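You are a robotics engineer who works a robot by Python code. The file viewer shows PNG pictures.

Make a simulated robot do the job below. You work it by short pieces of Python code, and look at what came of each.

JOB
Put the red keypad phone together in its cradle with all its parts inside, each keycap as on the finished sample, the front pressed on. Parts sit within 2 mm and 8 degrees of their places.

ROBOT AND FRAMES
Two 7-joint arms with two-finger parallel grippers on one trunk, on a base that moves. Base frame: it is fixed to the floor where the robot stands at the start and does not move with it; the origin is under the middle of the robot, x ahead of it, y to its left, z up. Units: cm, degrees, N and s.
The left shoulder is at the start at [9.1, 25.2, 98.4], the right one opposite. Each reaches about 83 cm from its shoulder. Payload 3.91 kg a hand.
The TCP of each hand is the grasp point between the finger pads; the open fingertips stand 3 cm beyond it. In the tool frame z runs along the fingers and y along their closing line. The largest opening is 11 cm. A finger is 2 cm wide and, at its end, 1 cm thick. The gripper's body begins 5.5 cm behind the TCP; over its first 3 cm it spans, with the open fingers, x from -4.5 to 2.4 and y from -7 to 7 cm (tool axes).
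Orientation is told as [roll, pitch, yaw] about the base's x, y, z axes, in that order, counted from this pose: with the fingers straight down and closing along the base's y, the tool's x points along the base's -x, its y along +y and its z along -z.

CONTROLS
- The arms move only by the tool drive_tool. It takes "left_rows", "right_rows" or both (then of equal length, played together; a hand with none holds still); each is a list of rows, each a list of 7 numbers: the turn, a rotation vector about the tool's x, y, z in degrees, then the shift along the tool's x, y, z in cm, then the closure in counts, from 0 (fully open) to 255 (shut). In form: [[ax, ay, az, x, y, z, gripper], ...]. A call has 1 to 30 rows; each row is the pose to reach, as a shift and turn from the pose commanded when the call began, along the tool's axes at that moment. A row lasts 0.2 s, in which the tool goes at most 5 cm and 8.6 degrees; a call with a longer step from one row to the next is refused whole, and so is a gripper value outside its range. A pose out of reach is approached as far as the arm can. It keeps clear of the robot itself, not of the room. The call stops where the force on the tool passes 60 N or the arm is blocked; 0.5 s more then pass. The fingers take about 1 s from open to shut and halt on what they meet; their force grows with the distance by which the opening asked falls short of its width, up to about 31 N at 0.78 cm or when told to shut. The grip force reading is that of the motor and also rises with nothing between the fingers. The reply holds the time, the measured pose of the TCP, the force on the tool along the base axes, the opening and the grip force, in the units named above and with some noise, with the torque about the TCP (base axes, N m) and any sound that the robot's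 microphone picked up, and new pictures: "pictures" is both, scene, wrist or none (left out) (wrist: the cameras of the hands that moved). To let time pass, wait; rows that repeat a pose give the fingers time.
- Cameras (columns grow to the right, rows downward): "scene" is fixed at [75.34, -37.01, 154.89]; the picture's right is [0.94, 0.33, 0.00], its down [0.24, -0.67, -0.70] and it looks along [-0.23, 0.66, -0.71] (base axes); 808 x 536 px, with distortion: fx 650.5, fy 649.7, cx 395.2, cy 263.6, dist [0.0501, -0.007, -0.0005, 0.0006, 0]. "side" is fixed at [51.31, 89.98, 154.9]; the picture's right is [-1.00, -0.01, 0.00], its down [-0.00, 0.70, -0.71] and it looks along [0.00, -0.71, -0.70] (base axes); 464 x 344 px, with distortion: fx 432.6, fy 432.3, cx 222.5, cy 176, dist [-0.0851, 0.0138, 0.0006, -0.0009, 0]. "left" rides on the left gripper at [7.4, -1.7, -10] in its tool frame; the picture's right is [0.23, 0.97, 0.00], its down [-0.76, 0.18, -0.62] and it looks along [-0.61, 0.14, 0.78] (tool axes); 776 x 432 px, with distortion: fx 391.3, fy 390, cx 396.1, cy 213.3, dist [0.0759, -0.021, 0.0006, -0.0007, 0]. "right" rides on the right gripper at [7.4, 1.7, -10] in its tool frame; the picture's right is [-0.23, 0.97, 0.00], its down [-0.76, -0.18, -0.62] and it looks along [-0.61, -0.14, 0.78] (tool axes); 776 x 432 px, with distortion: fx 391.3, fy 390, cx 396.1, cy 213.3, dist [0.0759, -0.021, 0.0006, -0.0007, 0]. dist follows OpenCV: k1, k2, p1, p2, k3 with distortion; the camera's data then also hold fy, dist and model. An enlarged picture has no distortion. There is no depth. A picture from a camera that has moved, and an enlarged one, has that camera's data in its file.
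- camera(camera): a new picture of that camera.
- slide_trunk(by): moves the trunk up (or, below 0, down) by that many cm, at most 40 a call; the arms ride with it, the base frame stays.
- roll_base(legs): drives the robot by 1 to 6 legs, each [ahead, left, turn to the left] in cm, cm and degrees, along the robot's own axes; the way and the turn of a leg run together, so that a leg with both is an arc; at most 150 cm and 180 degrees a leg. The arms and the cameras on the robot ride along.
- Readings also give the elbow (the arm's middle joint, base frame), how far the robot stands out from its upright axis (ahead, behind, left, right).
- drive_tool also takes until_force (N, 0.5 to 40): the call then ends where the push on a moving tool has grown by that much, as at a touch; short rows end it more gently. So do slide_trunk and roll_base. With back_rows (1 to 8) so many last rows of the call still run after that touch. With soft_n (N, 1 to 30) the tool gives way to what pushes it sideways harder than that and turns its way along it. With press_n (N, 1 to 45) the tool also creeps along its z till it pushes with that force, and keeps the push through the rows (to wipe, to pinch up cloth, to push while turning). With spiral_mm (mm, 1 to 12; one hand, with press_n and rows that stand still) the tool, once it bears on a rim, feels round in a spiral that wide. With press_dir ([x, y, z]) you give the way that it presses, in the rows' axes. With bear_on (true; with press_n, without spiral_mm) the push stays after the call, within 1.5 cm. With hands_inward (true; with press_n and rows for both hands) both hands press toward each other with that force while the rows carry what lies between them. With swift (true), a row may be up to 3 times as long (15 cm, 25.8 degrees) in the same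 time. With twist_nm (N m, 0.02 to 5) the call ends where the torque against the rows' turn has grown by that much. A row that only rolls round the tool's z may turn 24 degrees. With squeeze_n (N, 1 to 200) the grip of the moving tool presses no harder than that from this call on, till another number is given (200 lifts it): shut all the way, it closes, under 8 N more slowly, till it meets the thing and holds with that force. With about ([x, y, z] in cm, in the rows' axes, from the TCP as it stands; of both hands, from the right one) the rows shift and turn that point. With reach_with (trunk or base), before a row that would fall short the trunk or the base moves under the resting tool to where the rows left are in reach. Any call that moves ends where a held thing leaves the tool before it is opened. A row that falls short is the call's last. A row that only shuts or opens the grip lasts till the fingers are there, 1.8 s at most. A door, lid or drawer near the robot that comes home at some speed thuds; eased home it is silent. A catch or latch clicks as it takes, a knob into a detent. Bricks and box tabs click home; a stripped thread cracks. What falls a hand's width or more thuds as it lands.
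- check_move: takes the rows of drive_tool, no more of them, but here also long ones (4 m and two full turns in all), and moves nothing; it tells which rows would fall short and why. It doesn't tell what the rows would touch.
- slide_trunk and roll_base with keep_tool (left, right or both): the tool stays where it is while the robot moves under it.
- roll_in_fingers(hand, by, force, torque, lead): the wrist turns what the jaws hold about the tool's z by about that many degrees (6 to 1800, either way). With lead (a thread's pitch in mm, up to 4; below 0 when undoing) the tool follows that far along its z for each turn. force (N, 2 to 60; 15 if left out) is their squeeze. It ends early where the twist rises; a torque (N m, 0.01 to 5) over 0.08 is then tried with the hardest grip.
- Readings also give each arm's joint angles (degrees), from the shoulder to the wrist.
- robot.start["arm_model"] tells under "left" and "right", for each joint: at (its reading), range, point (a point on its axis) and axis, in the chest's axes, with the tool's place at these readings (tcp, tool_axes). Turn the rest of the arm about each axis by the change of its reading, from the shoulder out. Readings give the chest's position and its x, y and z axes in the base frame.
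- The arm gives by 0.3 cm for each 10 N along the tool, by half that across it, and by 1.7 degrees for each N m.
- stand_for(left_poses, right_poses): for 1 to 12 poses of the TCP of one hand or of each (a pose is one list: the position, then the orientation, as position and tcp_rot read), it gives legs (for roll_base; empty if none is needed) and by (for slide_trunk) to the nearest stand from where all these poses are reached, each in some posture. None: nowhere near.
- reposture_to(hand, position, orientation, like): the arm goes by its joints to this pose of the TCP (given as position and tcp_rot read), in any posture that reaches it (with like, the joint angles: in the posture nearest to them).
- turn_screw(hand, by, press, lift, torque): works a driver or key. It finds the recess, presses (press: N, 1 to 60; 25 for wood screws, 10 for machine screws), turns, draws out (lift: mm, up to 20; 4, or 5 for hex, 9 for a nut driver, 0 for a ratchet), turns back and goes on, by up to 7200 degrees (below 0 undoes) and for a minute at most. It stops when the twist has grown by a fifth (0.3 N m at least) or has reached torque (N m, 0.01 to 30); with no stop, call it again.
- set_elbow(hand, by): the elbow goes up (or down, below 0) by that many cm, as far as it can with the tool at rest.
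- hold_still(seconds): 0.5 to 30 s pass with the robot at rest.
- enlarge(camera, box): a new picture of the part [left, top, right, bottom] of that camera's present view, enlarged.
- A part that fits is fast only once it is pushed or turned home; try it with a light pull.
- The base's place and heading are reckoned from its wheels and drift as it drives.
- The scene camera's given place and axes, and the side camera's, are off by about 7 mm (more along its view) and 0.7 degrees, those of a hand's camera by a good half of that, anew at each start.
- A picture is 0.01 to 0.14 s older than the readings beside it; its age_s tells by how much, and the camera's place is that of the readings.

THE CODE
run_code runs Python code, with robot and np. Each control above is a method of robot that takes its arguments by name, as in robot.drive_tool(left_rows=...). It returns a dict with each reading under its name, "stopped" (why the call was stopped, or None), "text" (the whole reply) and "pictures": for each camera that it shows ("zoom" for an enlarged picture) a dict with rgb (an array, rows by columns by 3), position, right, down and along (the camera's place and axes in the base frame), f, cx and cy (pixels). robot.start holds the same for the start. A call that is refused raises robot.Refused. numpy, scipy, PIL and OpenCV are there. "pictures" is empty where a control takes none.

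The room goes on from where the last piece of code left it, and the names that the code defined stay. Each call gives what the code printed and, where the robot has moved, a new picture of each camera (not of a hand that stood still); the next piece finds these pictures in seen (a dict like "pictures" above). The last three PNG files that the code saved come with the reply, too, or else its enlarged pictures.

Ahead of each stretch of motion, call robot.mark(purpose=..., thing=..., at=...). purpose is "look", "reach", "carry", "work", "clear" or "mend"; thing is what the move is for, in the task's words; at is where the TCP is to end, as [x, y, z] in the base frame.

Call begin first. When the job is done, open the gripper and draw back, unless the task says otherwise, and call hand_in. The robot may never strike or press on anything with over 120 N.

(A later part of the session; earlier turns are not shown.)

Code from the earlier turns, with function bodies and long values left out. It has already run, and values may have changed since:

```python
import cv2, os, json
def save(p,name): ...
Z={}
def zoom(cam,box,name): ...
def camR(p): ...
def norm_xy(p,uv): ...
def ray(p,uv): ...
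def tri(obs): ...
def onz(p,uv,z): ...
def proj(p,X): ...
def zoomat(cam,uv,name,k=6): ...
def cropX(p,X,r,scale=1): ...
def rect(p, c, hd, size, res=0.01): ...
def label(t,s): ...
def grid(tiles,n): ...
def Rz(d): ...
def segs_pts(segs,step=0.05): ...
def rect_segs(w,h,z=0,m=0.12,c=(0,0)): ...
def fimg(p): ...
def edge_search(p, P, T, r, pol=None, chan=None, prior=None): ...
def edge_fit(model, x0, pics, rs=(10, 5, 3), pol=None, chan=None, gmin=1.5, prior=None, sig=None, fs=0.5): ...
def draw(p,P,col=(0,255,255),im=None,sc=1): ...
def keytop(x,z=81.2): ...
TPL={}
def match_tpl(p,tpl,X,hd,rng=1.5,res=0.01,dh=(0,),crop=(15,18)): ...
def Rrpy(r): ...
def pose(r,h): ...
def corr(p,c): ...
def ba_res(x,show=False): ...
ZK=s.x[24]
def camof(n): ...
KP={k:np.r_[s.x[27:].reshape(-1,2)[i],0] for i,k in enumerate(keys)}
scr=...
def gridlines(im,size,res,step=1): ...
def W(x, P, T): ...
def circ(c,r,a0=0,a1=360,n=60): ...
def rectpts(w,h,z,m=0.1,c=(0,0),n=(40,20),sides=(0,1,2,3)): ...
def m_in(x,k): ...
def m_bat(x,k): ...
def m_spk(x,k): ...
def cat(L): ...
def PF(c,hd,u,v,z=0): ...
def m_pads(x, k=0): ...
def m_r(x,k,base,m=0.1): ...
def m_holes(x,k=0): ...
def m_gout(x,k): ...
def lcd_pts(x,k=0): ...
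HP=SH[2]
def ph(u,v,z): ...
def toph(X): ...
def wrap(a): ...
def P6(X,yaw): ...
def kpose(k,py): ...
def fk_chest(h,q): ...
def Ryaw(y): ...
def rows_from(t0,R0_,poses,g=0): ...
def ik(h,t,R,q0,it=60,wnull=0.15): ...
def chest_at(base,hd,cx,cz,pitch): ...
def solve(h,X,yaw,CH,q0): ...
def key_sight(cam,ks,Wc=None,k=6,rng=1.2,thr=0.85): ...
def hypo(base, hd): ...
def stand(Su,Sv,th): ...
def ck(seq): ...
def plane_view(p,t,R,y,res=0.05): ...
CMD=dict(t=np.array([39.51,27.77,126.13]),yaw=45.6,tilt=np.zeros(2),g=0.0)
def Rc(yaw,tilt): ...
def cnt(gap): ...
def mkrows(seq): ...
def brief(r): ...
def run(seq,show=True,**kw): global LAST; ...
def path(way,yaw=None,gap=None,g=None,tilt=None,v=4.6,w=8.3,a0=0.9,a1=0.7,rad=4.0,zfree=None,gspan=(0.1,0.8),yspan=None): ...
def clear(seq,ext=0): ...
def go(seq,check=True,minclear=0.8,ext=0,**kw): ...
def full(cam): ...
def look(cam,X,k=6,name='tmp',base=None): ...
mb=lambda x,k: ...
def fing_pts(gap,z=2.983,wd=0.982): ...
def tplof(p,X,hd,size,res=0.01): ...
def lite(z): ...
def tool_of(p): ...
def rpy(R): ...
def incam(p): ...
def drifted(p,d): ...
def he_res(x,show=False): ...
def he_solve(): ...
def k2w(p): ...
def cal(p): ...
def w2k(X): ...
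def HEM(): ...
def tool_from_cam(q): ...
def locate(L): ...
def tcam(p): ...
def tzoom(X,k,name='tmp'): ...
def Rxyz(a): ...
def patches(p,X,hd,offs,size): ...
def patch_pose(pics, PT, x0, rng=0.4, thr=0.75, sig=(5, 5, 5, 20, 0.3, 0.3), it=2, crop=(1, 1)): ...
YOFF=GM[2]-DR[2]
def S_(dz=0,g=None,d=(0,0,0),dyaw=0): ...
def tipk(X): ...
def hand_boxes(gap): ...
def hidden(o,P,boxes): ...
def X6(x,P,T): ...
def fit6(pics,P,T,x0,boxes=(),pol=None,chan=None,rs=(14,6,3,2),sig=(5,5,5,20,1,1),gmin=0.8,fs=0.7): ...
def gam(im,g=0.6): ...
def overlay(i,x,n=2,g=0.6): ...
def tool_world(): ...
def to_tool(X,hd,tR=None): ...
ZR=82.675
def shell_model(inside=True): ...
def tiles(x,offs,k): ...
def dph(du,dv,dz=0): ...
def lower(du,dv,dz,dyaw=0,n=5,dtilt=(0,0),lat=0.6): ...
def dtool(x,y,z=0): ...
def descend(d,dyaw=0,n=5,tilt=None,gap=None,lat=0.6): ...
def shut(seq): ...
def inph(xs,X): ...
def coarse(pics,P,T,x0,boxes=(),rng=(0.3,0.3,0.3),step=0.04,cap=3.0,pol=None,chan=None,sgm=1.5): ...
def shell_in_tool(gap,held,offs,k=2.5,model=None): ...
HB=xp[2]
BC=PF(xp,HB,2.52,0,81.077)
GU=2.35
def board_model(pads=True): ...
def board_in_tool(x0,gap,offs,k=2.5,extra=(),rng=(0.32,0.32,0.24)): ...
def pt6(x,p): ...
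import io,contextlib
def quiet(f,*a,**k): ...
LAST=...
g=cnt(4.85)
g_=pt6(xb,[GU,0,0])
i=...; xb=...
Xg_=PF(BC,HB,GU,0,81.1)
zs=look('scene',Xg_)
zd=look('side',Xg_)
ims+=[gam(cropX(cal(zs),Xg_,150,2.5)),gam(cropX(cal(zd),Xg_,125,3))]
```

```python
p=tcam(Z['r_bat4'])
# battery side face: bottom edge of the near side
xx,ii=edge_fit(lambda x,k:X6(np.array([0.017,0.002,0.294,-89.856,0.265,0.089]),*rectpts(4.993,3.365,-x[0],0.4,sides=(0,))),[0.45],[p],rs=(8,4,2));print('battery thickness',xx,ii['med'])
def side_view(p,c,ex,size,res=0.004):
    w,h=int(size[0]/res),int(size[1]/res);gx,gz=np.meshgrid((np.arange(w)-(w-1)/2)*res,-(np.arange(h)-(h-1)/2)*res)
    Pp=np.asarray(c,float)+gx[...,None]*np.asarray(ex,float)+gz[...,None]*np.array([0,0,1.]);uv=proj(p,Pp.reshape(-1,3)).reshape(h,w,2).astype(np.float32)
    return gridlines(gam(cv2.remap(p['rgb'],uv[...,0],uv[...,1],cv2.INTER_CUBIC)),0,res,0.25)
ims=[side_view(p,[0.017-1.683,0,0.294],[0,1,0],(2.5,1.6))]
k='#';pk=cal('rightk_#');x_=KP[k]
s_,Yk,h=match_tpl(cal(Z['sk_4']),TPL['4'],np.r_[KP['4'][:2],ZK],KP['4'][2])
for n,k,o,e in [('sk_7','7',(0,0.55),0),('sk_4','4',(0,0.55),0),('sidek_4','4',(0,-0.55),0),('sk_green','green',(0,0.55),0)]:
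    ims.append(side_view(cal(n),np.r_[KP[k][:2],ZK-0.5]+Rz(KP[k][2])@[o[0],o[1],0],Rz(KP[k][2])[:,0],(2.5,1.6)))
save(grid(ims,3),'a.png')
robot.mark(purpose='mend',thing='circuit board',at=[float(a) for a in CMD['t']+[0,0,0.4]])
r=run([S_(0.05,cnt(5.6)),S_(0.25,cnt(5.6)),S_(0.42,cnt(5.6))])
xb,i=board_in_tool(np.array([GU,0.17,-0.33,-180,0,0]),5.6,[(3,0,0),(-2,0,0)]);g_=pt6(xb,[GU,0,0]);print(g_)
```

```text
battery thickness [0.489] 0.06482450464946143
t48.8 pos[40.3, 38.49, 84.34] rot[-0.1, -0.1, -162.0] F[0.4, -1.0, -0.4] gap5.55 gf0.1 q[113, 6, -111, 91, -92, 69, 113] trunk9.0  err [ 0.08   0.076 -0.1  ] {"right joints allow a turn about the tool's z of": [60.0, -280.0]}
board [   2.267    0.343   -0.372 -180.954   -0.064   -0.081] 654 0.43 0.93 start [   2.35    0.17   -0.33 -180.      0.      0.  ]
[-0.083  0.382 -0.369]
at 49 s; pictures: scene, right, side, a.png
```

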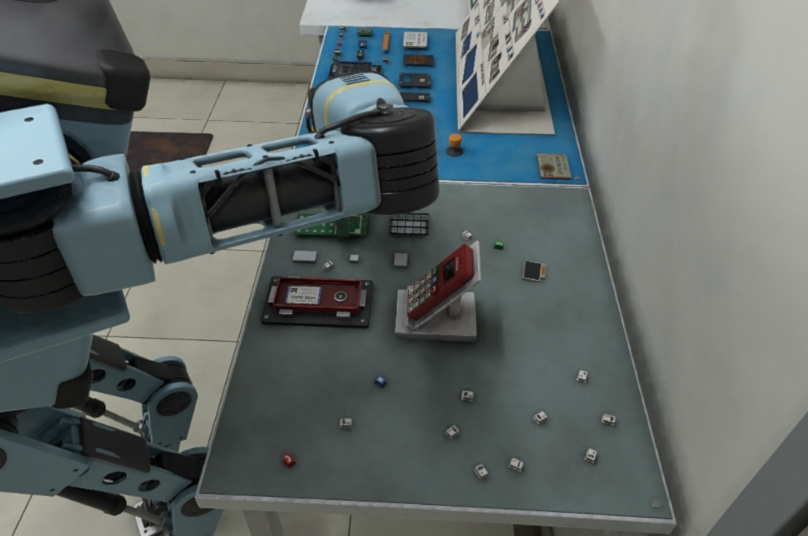

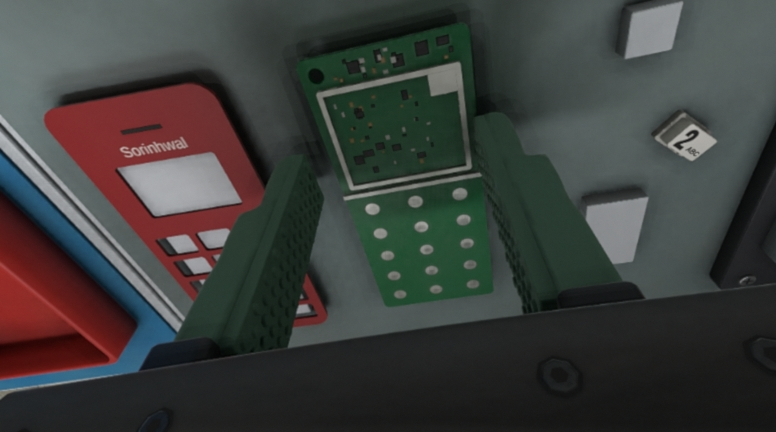

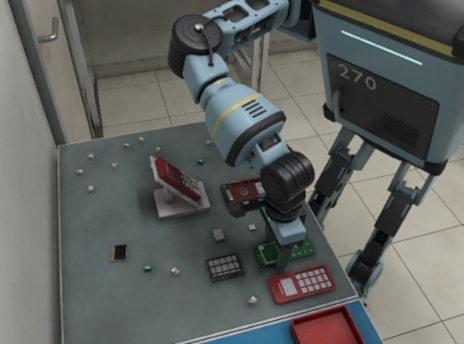

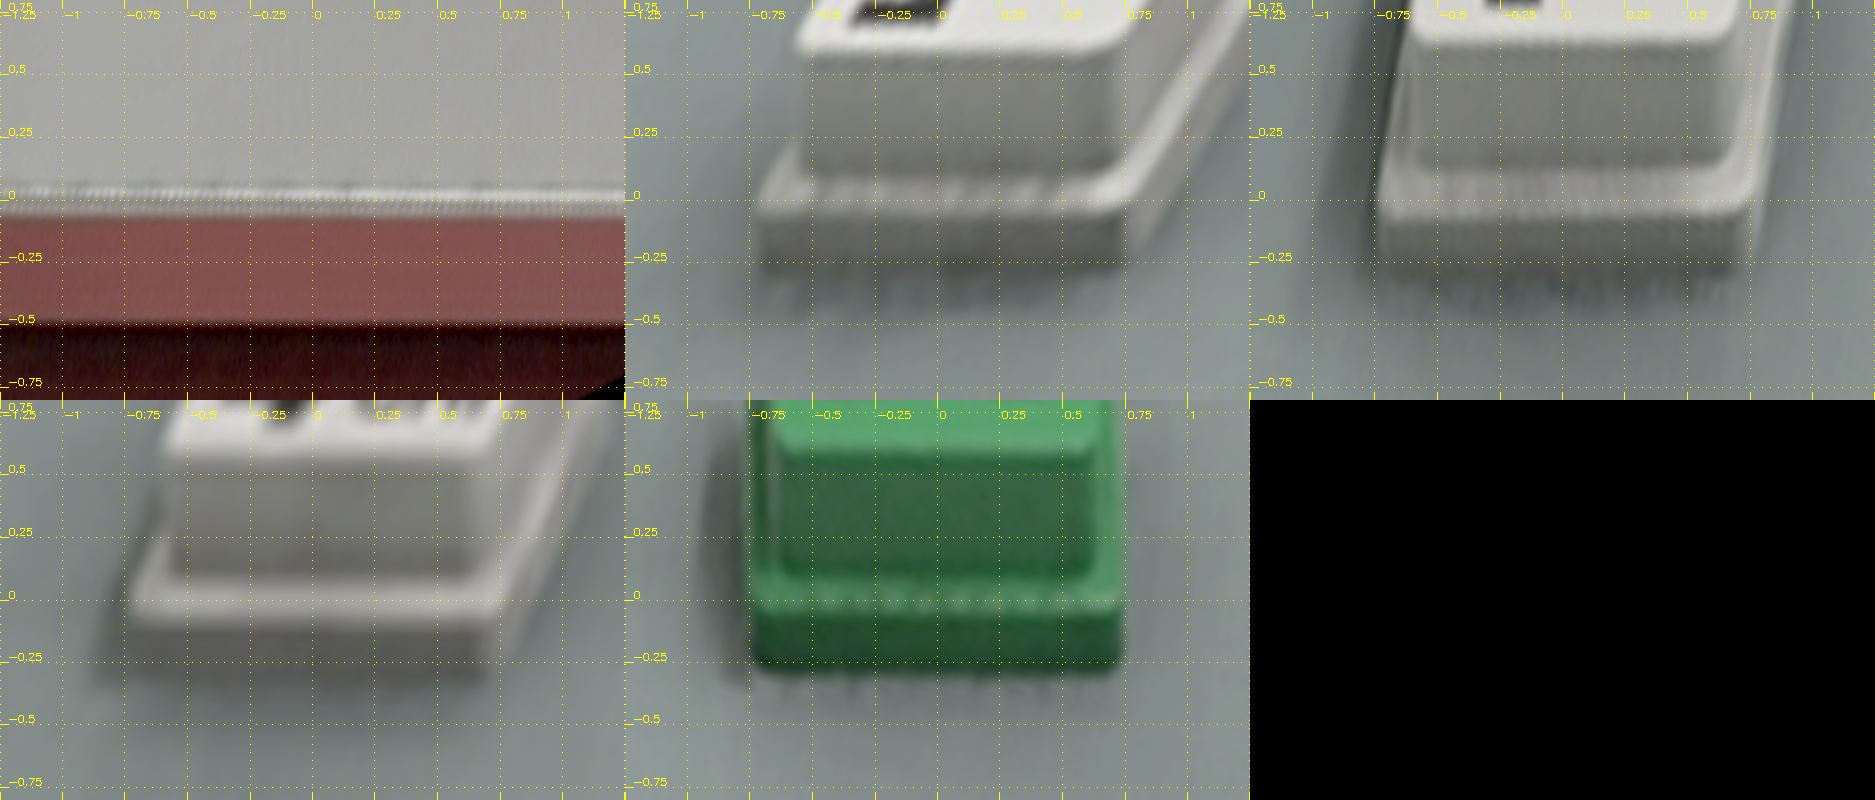

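```python
TIP=-0.06;ZT=80.18
robot.mark(purpose='reach',thing='circuit board',at=[float(a) for a in CMD['t']+dtool(g_[0],g_[1],-0.3)])
d=dtool(g_[0],g_[1],0);dy=wrap(xb[3]+180);g=cnt(4.8)
r=run([S_(0,cnt(5.2),d*0.6,dy*0.6),S_(0,g,d,dy),S_(0,g,d,dy),S_(-0.15,g,d,dy)])
xb,i=board_in_tool(np.array([GU,0,-0.25,-180,0,0]),4.8,[(3,0,0),(-2,0,0)]);g_=pt6(xb,[GU,0,0]);print(g_)
save(overlay(i,xb),'a.png')
```

```text
t49.8 pos[40.5, 38.01, 84.28] rot[0.0, -0.1, -163.2] F[-0.7, -0.1, -0.2] gap4.99 gf0.0 q[113, 7, -111, 92, -92, 69, 114] trunk9.0  err [ 0.085 -0.065 -0.01 ] {"right joints allow a turn about the tool's z of": [60.0, -280.0]}
board [   2.329   -0.097   -0.266 -179.834   -0.083   -0.059] 650 0.42 0.94 start [   2.35    0.     -0.25 -180.      0.      0.  ]
[-0.021 -0.104 -0.264]
at 50 s; pictures: scene, right, side, a.png
```

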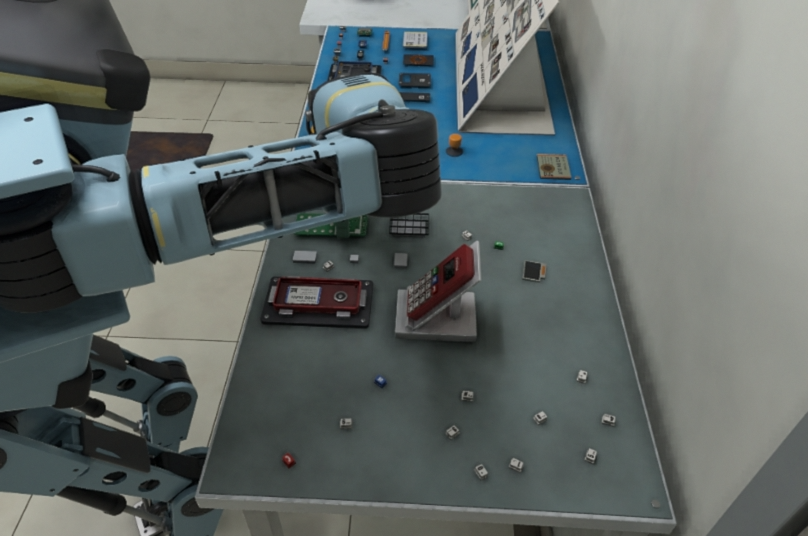

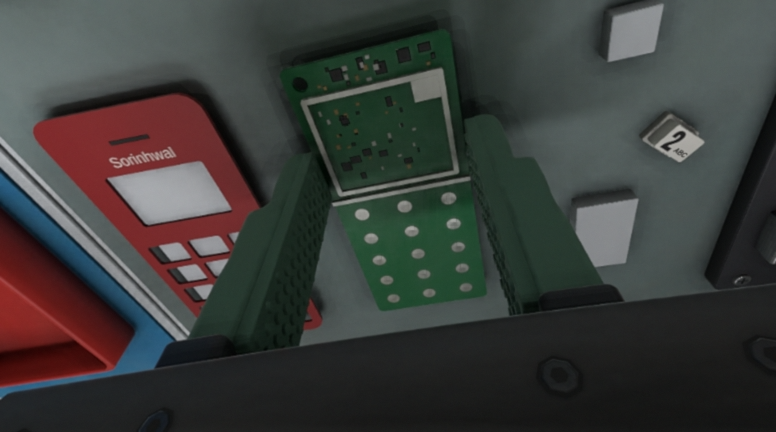

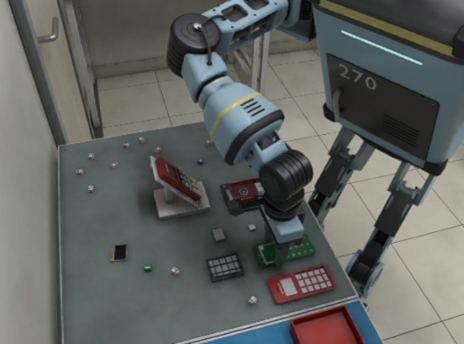

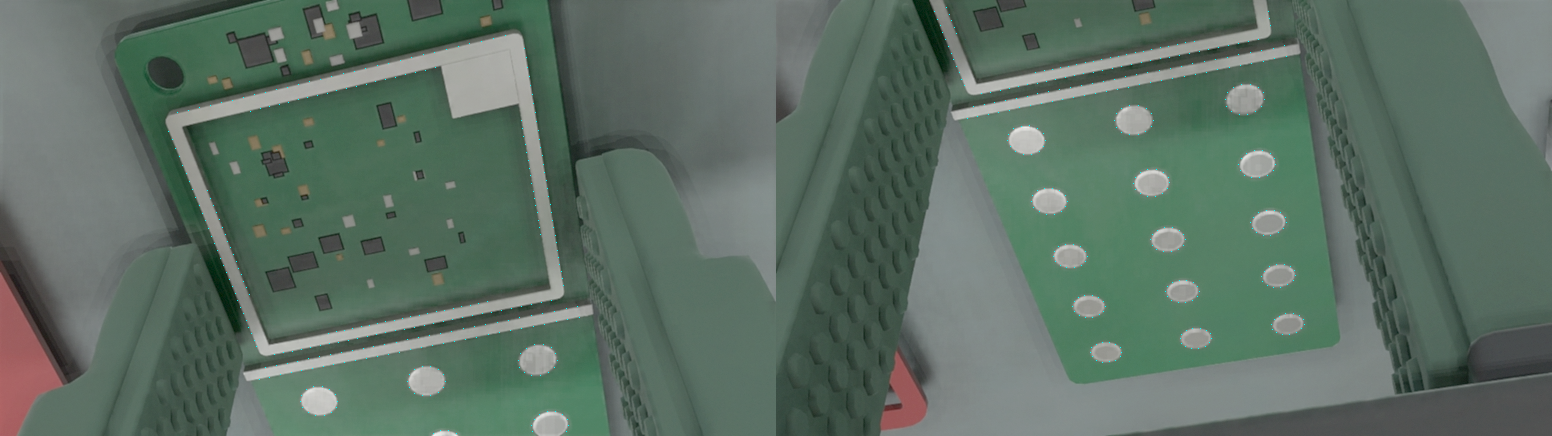

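```python
g=cnt(4.65)
r=run([S_(0,g),S_(0,g,dtool(0,-0.06))])
xb,i=board_in_tool(xb,4.8,[(3,0,0),(-2,0,0)]);g_=pt6(xb,[GU,0,0]);print(g_)
gp=r['right_finger_gap']
if gp/2+abs(g_[1])<2.52 and gp/2-abs(g_[1])>2.275:
    r=run(descend([0,0,g_[2]+0.075],n=3))
    xb,i=board_in_tool(xb+[0,0,0.2,0,0,0],4.8,[(3,0,0),(-2,0,0)]);g_=pt6(xb,[GU,0,0]);print(g_)
save(overlay(i,xb),'a.png')
```

```text
t50.5 pos[40.41, 38.25, 84.2] rot[0.0, -0.1, -163.3] F[0.0, 0.4, 0.7] gap4.69 gf0.0 q[113, 7, -111, 92, -92, 69, 114] trunk9.0  err [ 0.012  0.117 -0.09 ] {"right joints allow a turn about the tool's z of": [60.0, -280.0]}
board [   2.333    0.008   -0.264 -179.825   -0.091   -0.064] 650 0.42 0.93 start [   2.329   -0.097   -0.266 -179.834   -0.083   -0.059]
[-0.017  0.001 -0.261]
t51.2 pos[40.51, 38.05, 84.34] rot[0.0, -0.1, -163.2] F[0.1, -0.5, 0.2] gap4.69 gf0.0 q[113, 7, -111, 92, -92, 69, 114] trunk9.0  err [ 0.112 -0.083  0.236] {"right joints allow a turn about the tool's z of": [60.0, -280.0]}
board [   2.321   -0.002   -0.155 -179.826   -0.075   -0.075] 650 0.41 0.93 start [   2.333    0.008   -0.064 -179.825   -0.091   -0.064]
[-0.029 -0.009 -0.151]
at 51 s; pictures: scene, right, side, a.png
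```

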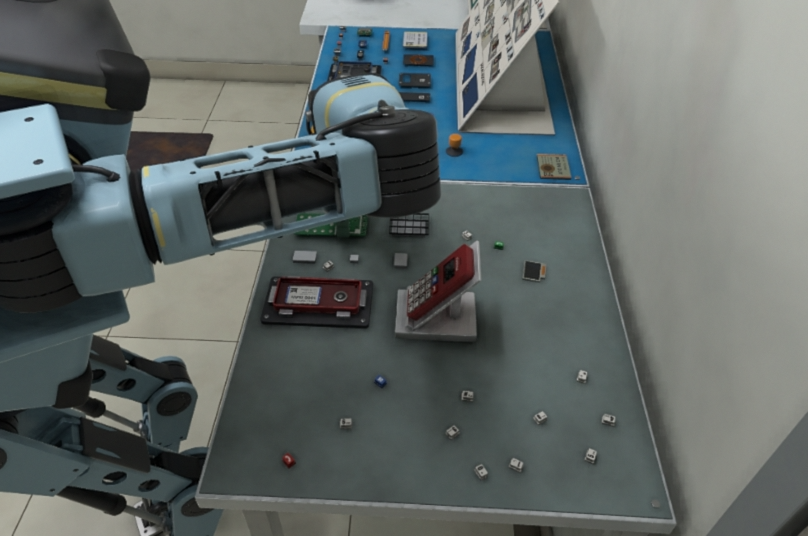

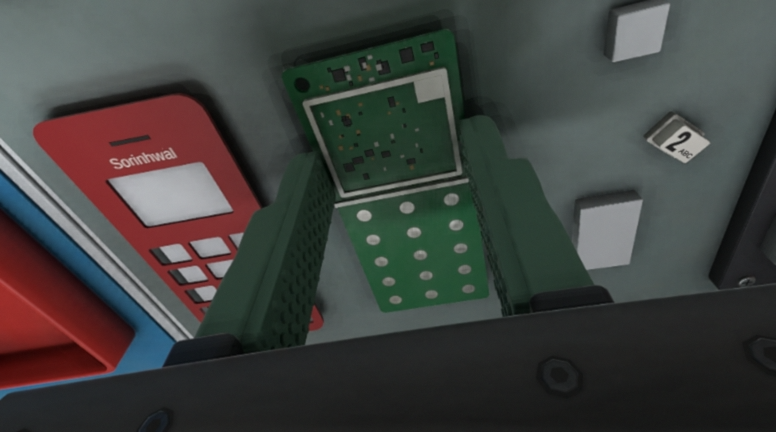

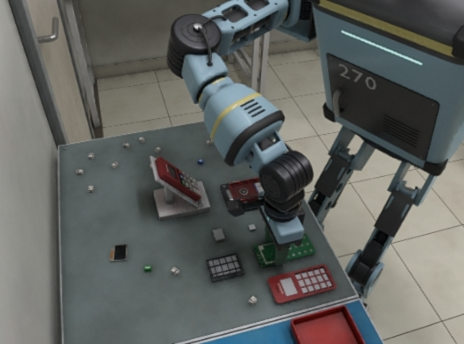

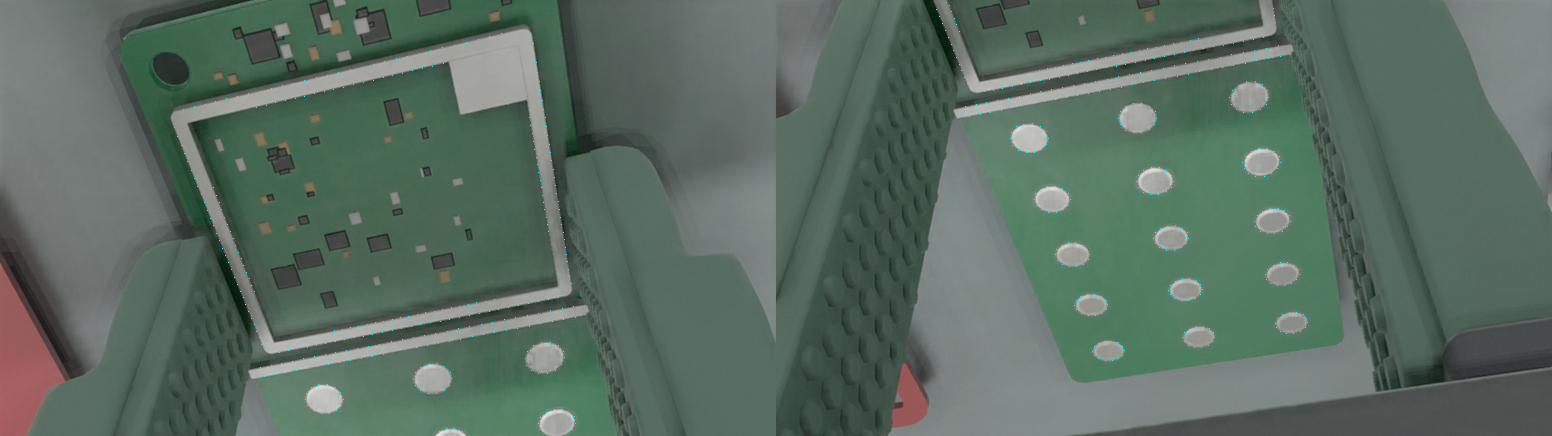

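```python
xb,i=board_in_tool(xb,4.7,[(3,0,0),(-2,0,0)]);print(pt6(xb,[GU,0,0]))
r=robot.hold_still(seconds=0.5);LAST=r;print(brief(r))
xb,i=board_in_tool(xb,4.7,[(3,0,0),(-2,0,0)]);g_=pt6(xb,[GU,0,0]);print(g_)
save(overlay(i,xb),'a.png')
```

```text
board [   2.321   -0.003   -0.155 -179.834   -0.079   -0.071] 644 0.39 0.93 start [   2.321   -0.002   -0.155 -179.826   -0.075   -0.075]
[-0.029 -0.009 -0.152]
t51.7 pos[40.51, 38.06, 84.34] rot[0.0, -0.1, -163.2] F[-0.3, 0.1, -0.1] gap4.69 gf0.1 q[113, 7, -111, 92, -92, 69, 114] trunk9.0 
board [   2.321    0.004   -0.157 -179.845   -0.075   -0.063] 644 0.4 0.93 start [   2.321   -0.003   -0.155 -179.834   -0.079   -0.071]
[-0.029 -0.002 -0.154]
at 52 s; pictures: scene, side, a.png
```

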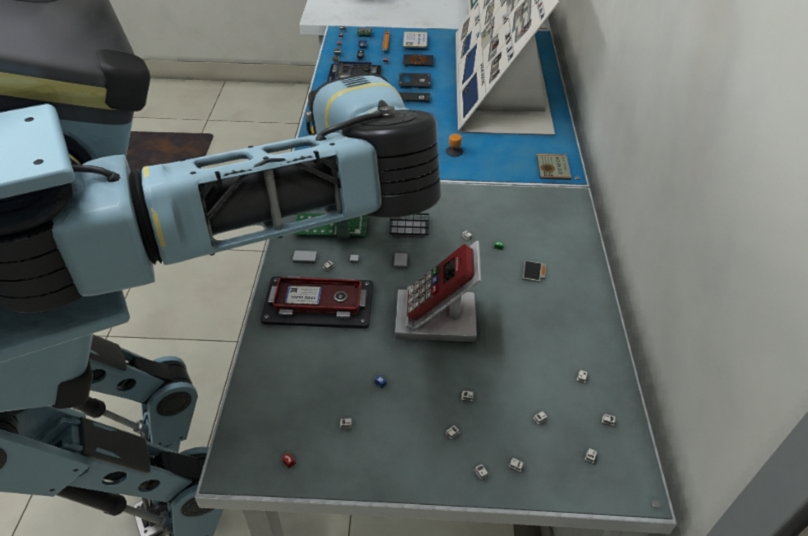

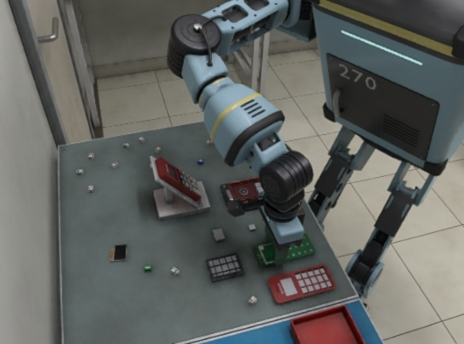

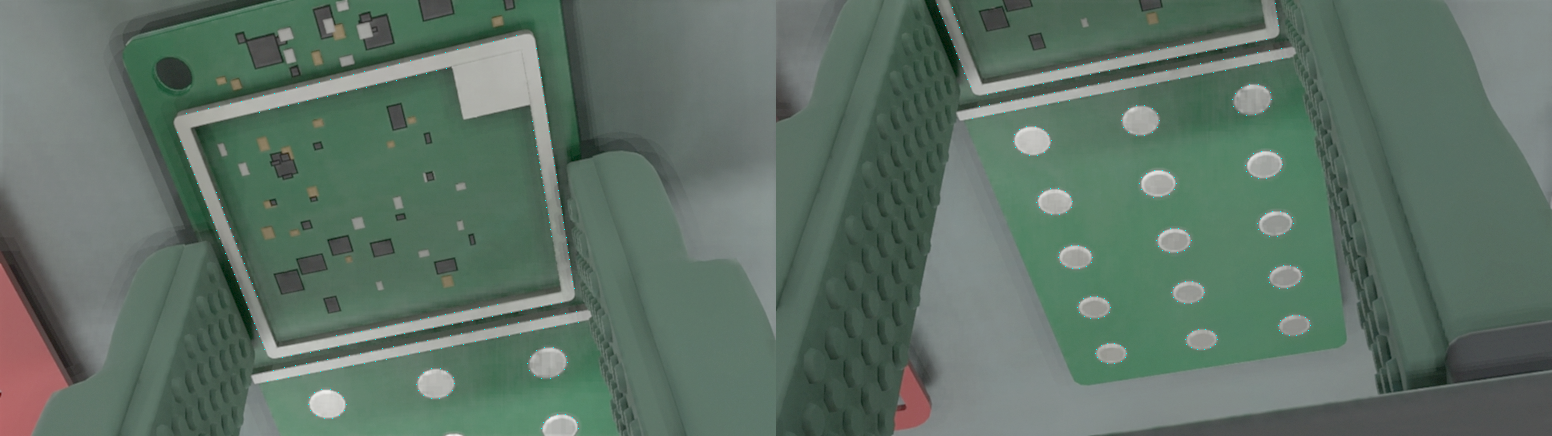

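```python
r=run(descend([0,0,-0.085],n=2))
xb,i=board_in_tool(xb+[0,0,0.08,0,0,0],4.7,[(3,0,0),(-2,0,0)]);g_=pt6(xb,[GU,0,0]);print(g_)
if -0.1<g_[2]<0.0 and abs(g_[1])<0.1 and abs(xb[4])<0.8:
    r=run([S_(0,255)],squeeze_n=12)
    xb,i=board_in_tool(xb,4.45,[(3,0,0),(-2,0,0)],rng=(0.2,0.2,0.2));print(pt6(xb,[GU,0,0]))
save(overlay(i,xb),'a.png')
```

```text
t52.4 pos[40.35, 38.12, 84.01] rot[0.0, -0.1, -163.2] F[0.2, 0.1, 2.2] gap4.69 gf0.1 q[112, 7, -111, 92, -92, 69, 114] trunk9.0  err [-0.048 -0.013 -0.009] {"right joints allow a turn about the tool's z of": [60.0, -280.0]}
board [   2.324    0.002   -0.043 -179.805   -0.039    0.009] 641 0.42 0.94 start [   2.321    0.004   -0.077 -179.845   -0.075   -0.063]
[-0.026 -0.006 -0.043]
t53.0 pos[40.33, 38.14, 84.01] rot[0.0, 0.0, -163.2] F[0.7, 1.0, 3.0] gap4.46 gf11.4 q[112, 7, -111, 92, -92, 69, 114] trunk9.0  err [-0.068  0.007 -0.009] {'left_mean force': [0.05, 0.14, 0.36], 'right_mean force': [0.39, 0.26, 2.62], "right joints allow a turn about the tool's z of": [60.0, -280.0]}
board [   2.322   -0.002   -0.037 -179.817   -0.013    0.03 ] 580 0.42 0.91 start [   2.324    0.002   -0.043 -179.805   -0.039    0.009]
[-0.028 -0.01  -0.038]
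at 53 s; pictures: scene, side, a.png
```

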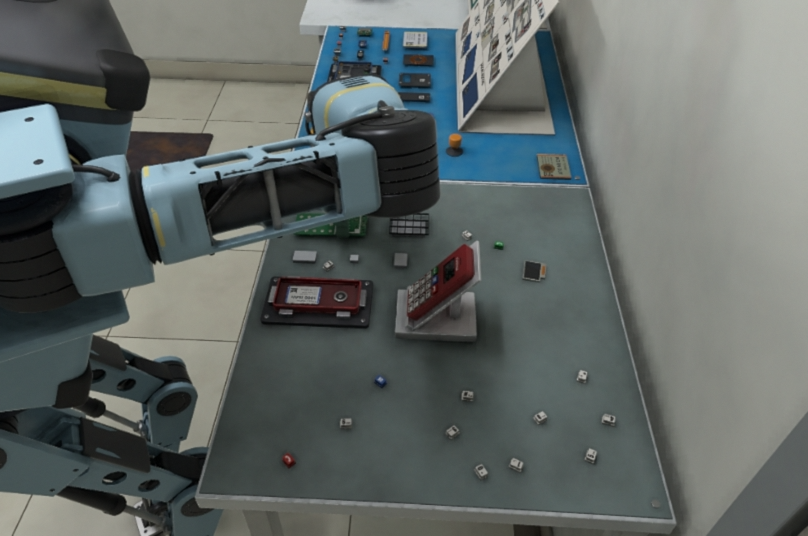

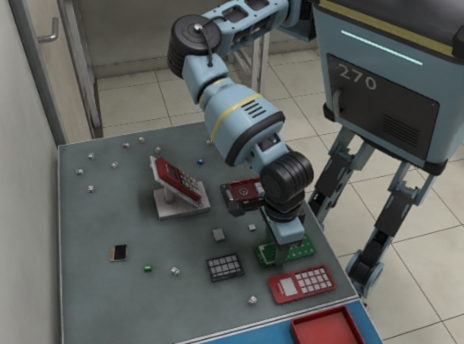

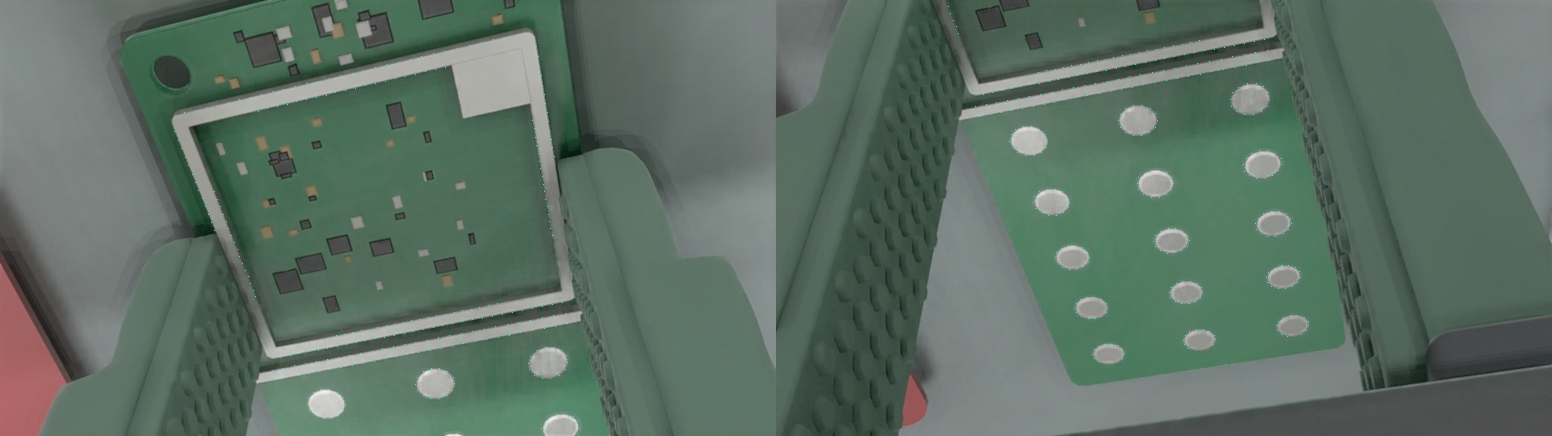

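```python
robot.mark(purpose='carry',thing='circuit board',at=[float(a) for a in tipk(ph(GU,0,82.72))])
r=run(descend([0,0,0.8],n=3))
xb,i=board_in_tool(xb,4.45,[(3,0,0),(-2,0,0)],rng=(0.2,0.2,0.2));print(pt6(xb,[GU,0,0]))
save(overlay(i,xb),'a.png')
```

```text
t54.0 pos[40.56, 38.17, 84.89] rot[0.0, -0.1, -163.2] F[-0.1, -0.2, -1.1] gap4.46 gf11.8 q[114, 7, -111, 92, -91, 68, 114] trunk9.0  err [0.162 0.037 0.071] {"right joints allow a turn about the tool's z of": [60.0, -280.0]}
board [   2.323   -0.001   -0.039 -179.825   -0.011    0.037] 578 0.46 0.9 start [   2.322   -0.002   -0.037 -179.817   -0.013    0.03 ]
[-0.027 -0.008 -0.04 ]
at 54 s; pictures: scene, right, side, a.png
```

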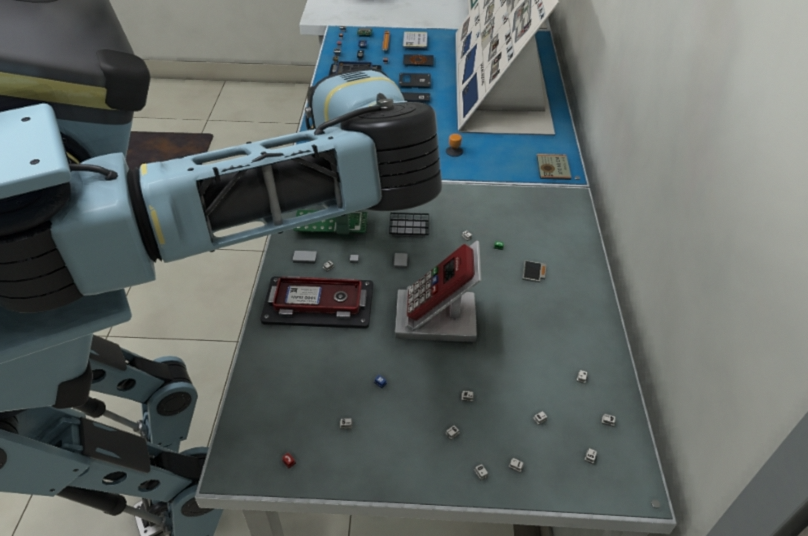

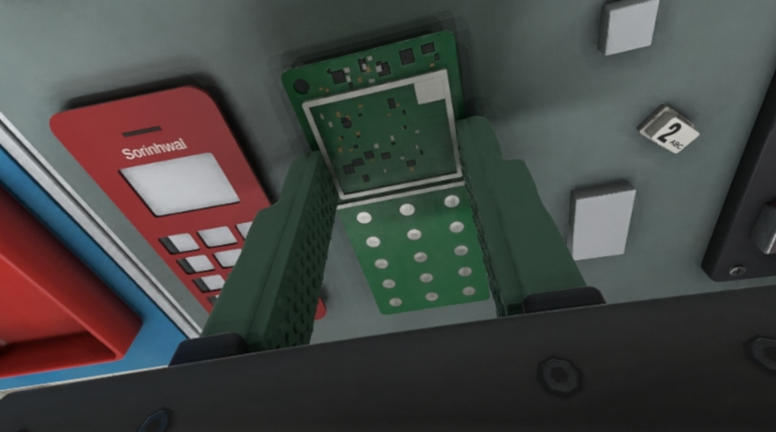

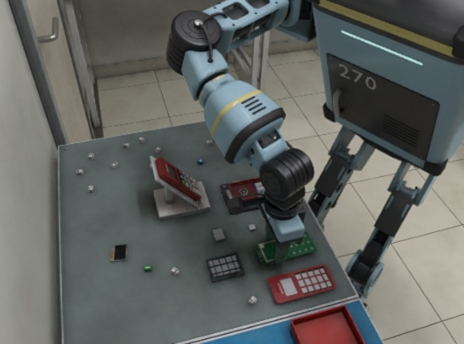

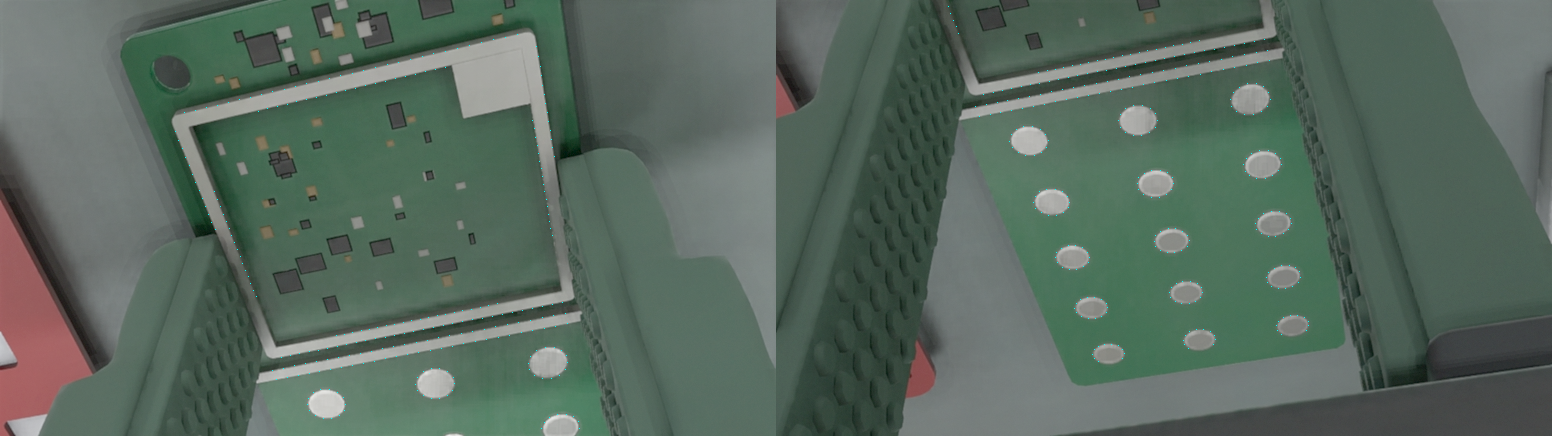

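```python
def slowend(seq,dz=0.3,n=3):
    t,y,tl,g=seq[-1];return seq+[(t-[0,0,dz*i/n],y,tl,g) for i in range(1,n+1)]
hov=tipk(ph(2.323-0.1,0,83.5))
seq=slowend(path([CMD['t']+[0,0,3.5],hov+[0,0,2.5],hov+[0,0,0.3]],yaw=HP-180+YOFF-0.18-0.1,rad=3,a1=0.3,v=3.5,yspan=(2,2)))
r=go(seq)
SCR=[]
for a,_ in scr:
    x,ii=edge_fit(lambda x,k:circ(x[:3],x[3],n=40),np.r_[a,0.3],[cal('s_shell'),cal('d_shell6')],rs=(3,2),pol=1);SCR.append(np.r_[toph(x[:3]),x[3]])
SCR=np.array(SCR);print(SCR)
SCP=[(toph(a)-[0,0,ZR],rect(cal('s_shell'),a,HP,(0.8,0.8),0.01)) for a,_ in scr]
xb,i=board_in_tool(xb,4.45,[(3,0,0),(-2,0,0)],rng=(0.1,0.1,0.1))
held=[((xb[0]-6.03,-2.64,-0.2),(xb[0]+6.03,2.64,-0.03))]
xs,i=shell_in_tool(4.46,held,[(4.5,0,0),(-2,0,0)],2.0,shell_model(False))
print('board in phone',inph(xs,xb),wrap(xb[3]-xs[3]))
save(overlay(i,xs),'a.png')
def board_fixed(x0):
    Pb,Tb,pl=board_model();zs=look('scene',x0[:3]);zd=look('side',x0[:3])
    x,i=fit6([cal(zs),cal(zd)],Pb,Tb,x0,pol=pl,chan=[1,0,0],rs=(4,3,2),sig=(1,1,1,1,1,1),gmin=3);print('fixed cams',toph(x[:3]),x[3:]-[HP,0,0],i['n'],i['med'],i['inl']);return x,i
x,i=board_fixed(np.r_[ph(*inph(xs,xb)),HP,0,0]);save(overlay(i,x),'b.png')
```

```text
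t57.6 pos[45.32, 21.82, 86.49] rot[0.2, 0.2, -164.3] F[-0.7, -0.1, 0.2] gap4.46 gf11.7 q[119, 34, -118, 126, -102, 68, 124] trunk9.0  err [0.042 0.128 0.027] {"right joints allow a turn about the tool's z of": [50.0, -300.0]}
[[-7.059  3.67  81.172  0.293]
 [ 7.078  3.677 81.169  0.293]
 [-7.066 -3.704 81.172  0.278]
 [ 7.089 -3.695 81.172  0.289]]
board [   2.325    0.008   -0.044 -179.721   -0.151    0.082] 578 0.43 0.83 start [   2.323   -0.001   -0.039 -179.825   -0.011    0.037]
shell [   1.807    0.831    2.126 -179.692    0.112    0.439] 125 0.23 0.75 kin [   2.156    0.049   -0.829 -179.83     0.075    0.334]
board in phone [-0.497  0.821 80.5  ] -0.02957436007525871
fixed cams [-0.582  0.92  80.488] [ 0.789 -0.09  -0.724] 305 1.165679218664557 0.4557377049180328
at 58 s; pictures: scene, right, side, a.png, b.png
```

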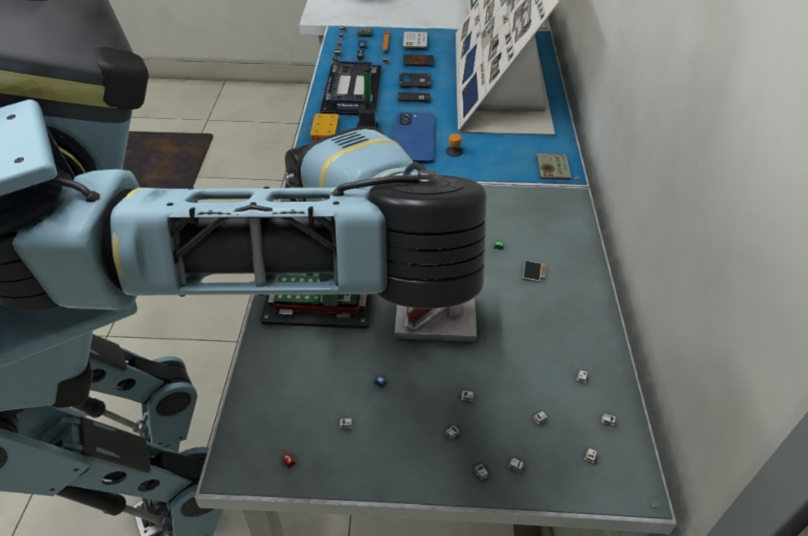

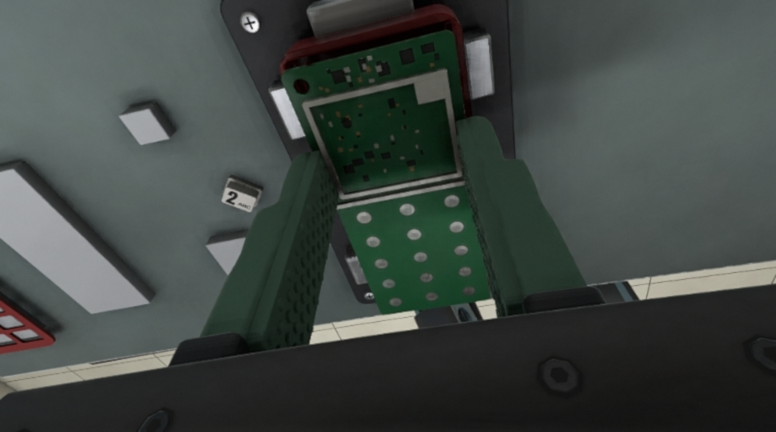

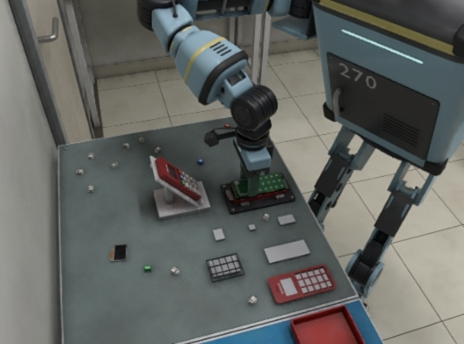

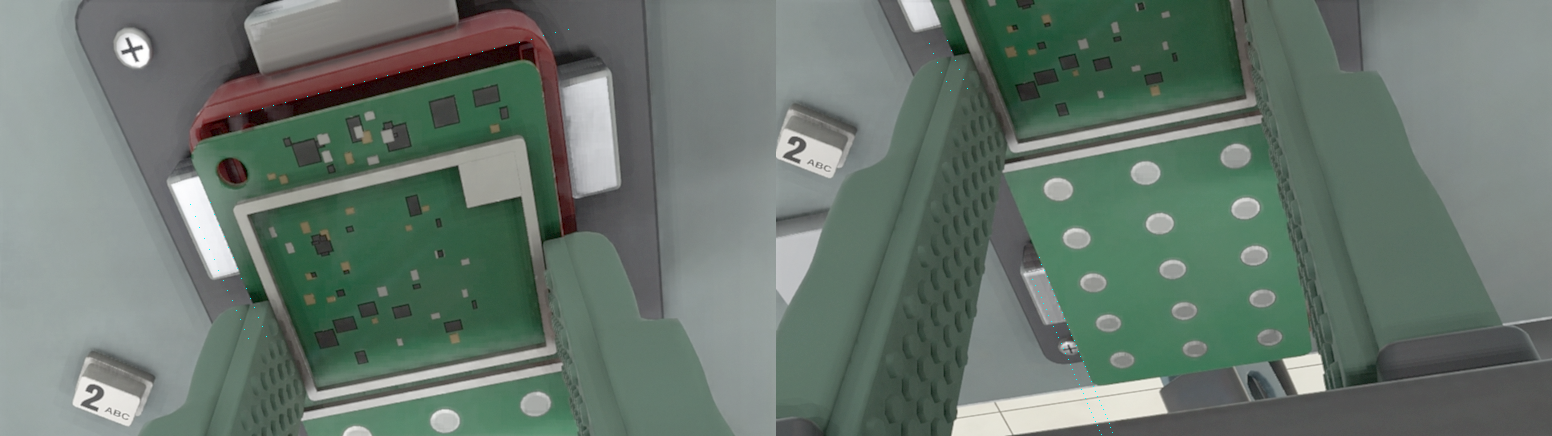

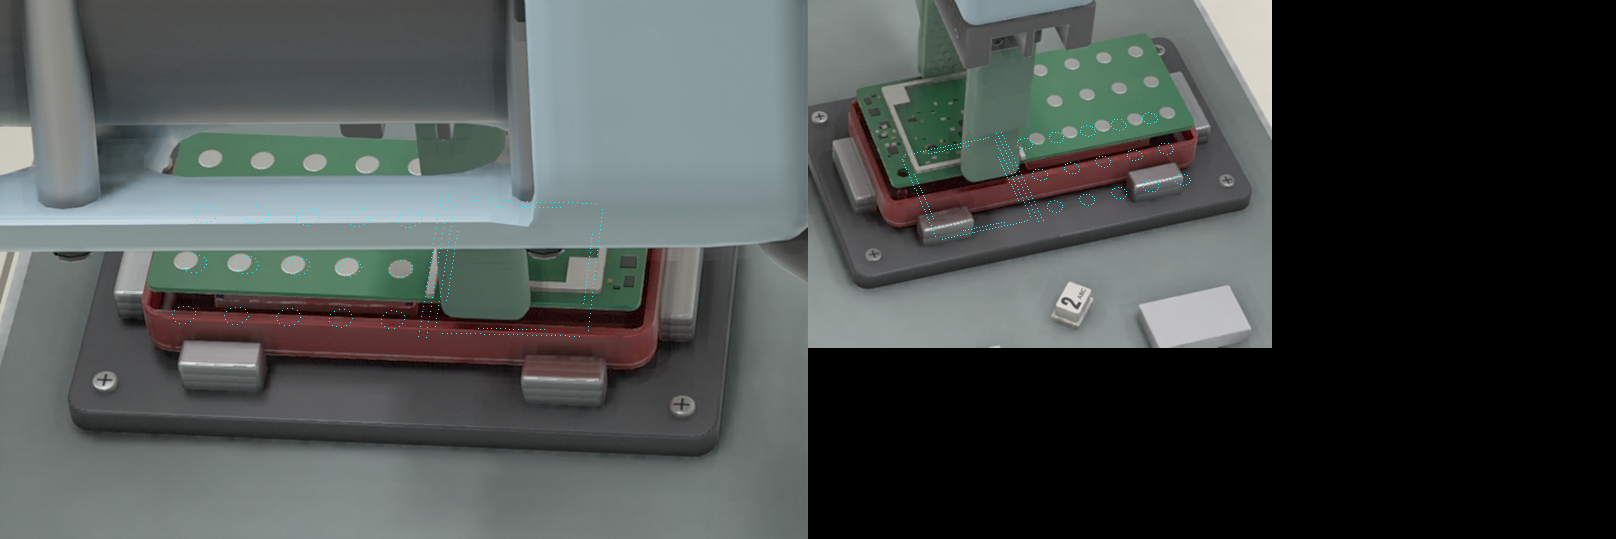

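```python
def board_fixed(x0,rng=(0.3,0.3,0.3)):
    Pb,Tb,pl=board_model();zs=look('scene',x0[:3]);zd=look('side',x0[:3]);pics=[cal(zs),cal(zd)]
    x1=coarse(pics,Pb,Tb,x0,rng=rng,pol=pl,chan=[1,0,0],cap=8,sgm=0.7)
    x,i=fit6(pics,Pb,Tb,x1,pol=pl,chan=[1,0,0],rs=(3,2,2),sig=(1,1,1,1,1,1),gmin=5,fs=0.4);print('fixed cams',toph(x[:3]),x[3:]-[HP,0,0],i['n'],round(i['med'],2),round(i['inl'],2));return x,i
x,i=board_fixed(np.r_[ph(0,0,83.46),HP,0,0]);save(overlay(i,x),'b.png');xbw=x
# screws of the cradle in the hand camera as a cross-check
SCR[:,2]=81.171
mdS=cat([circ((a[0],a[1],a[2]-ZR),0.29,n=40) for a in SCR]+[rectpts(12.08,5.286,0,0.9,sides=(1,),n=(2,30))])
x0=to_tool(ph(0,0,ZR),HP);pics=[tcam(tzoom(pt6(x0,o),k)) for o,k in [((7,3.7,-1.5),5),((6,0,0),3),((-7,3.7,-1.5),6)]]
x1=coarse(pics,*mdS,x0,held+hand_boxes(4.46));xs,i=fit6(pics,*mdS,x1,held+hand_boxes(4.46),rs=(4,3,2),sig=(1,1,1,0.1,0.05,0.05));print(xs,i['med'],'board in phone',inph(xs,xb),wrap(xb[3]-xs[3]))
save(overlay(i,xs),'a.png')
```

```text
fixed cams [ 0.026 -0.026 83.462] [-0.068 -0.094 -0.141] 501 0.23 0.95
[   2.293    0.074   -0.782 -179.683    0.094    0.354] 0.3501014051810382 board in phone [-0.037  0.067 83.413] -0.03854938493469717
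at 58 s; pictures: b.png, a.png
```

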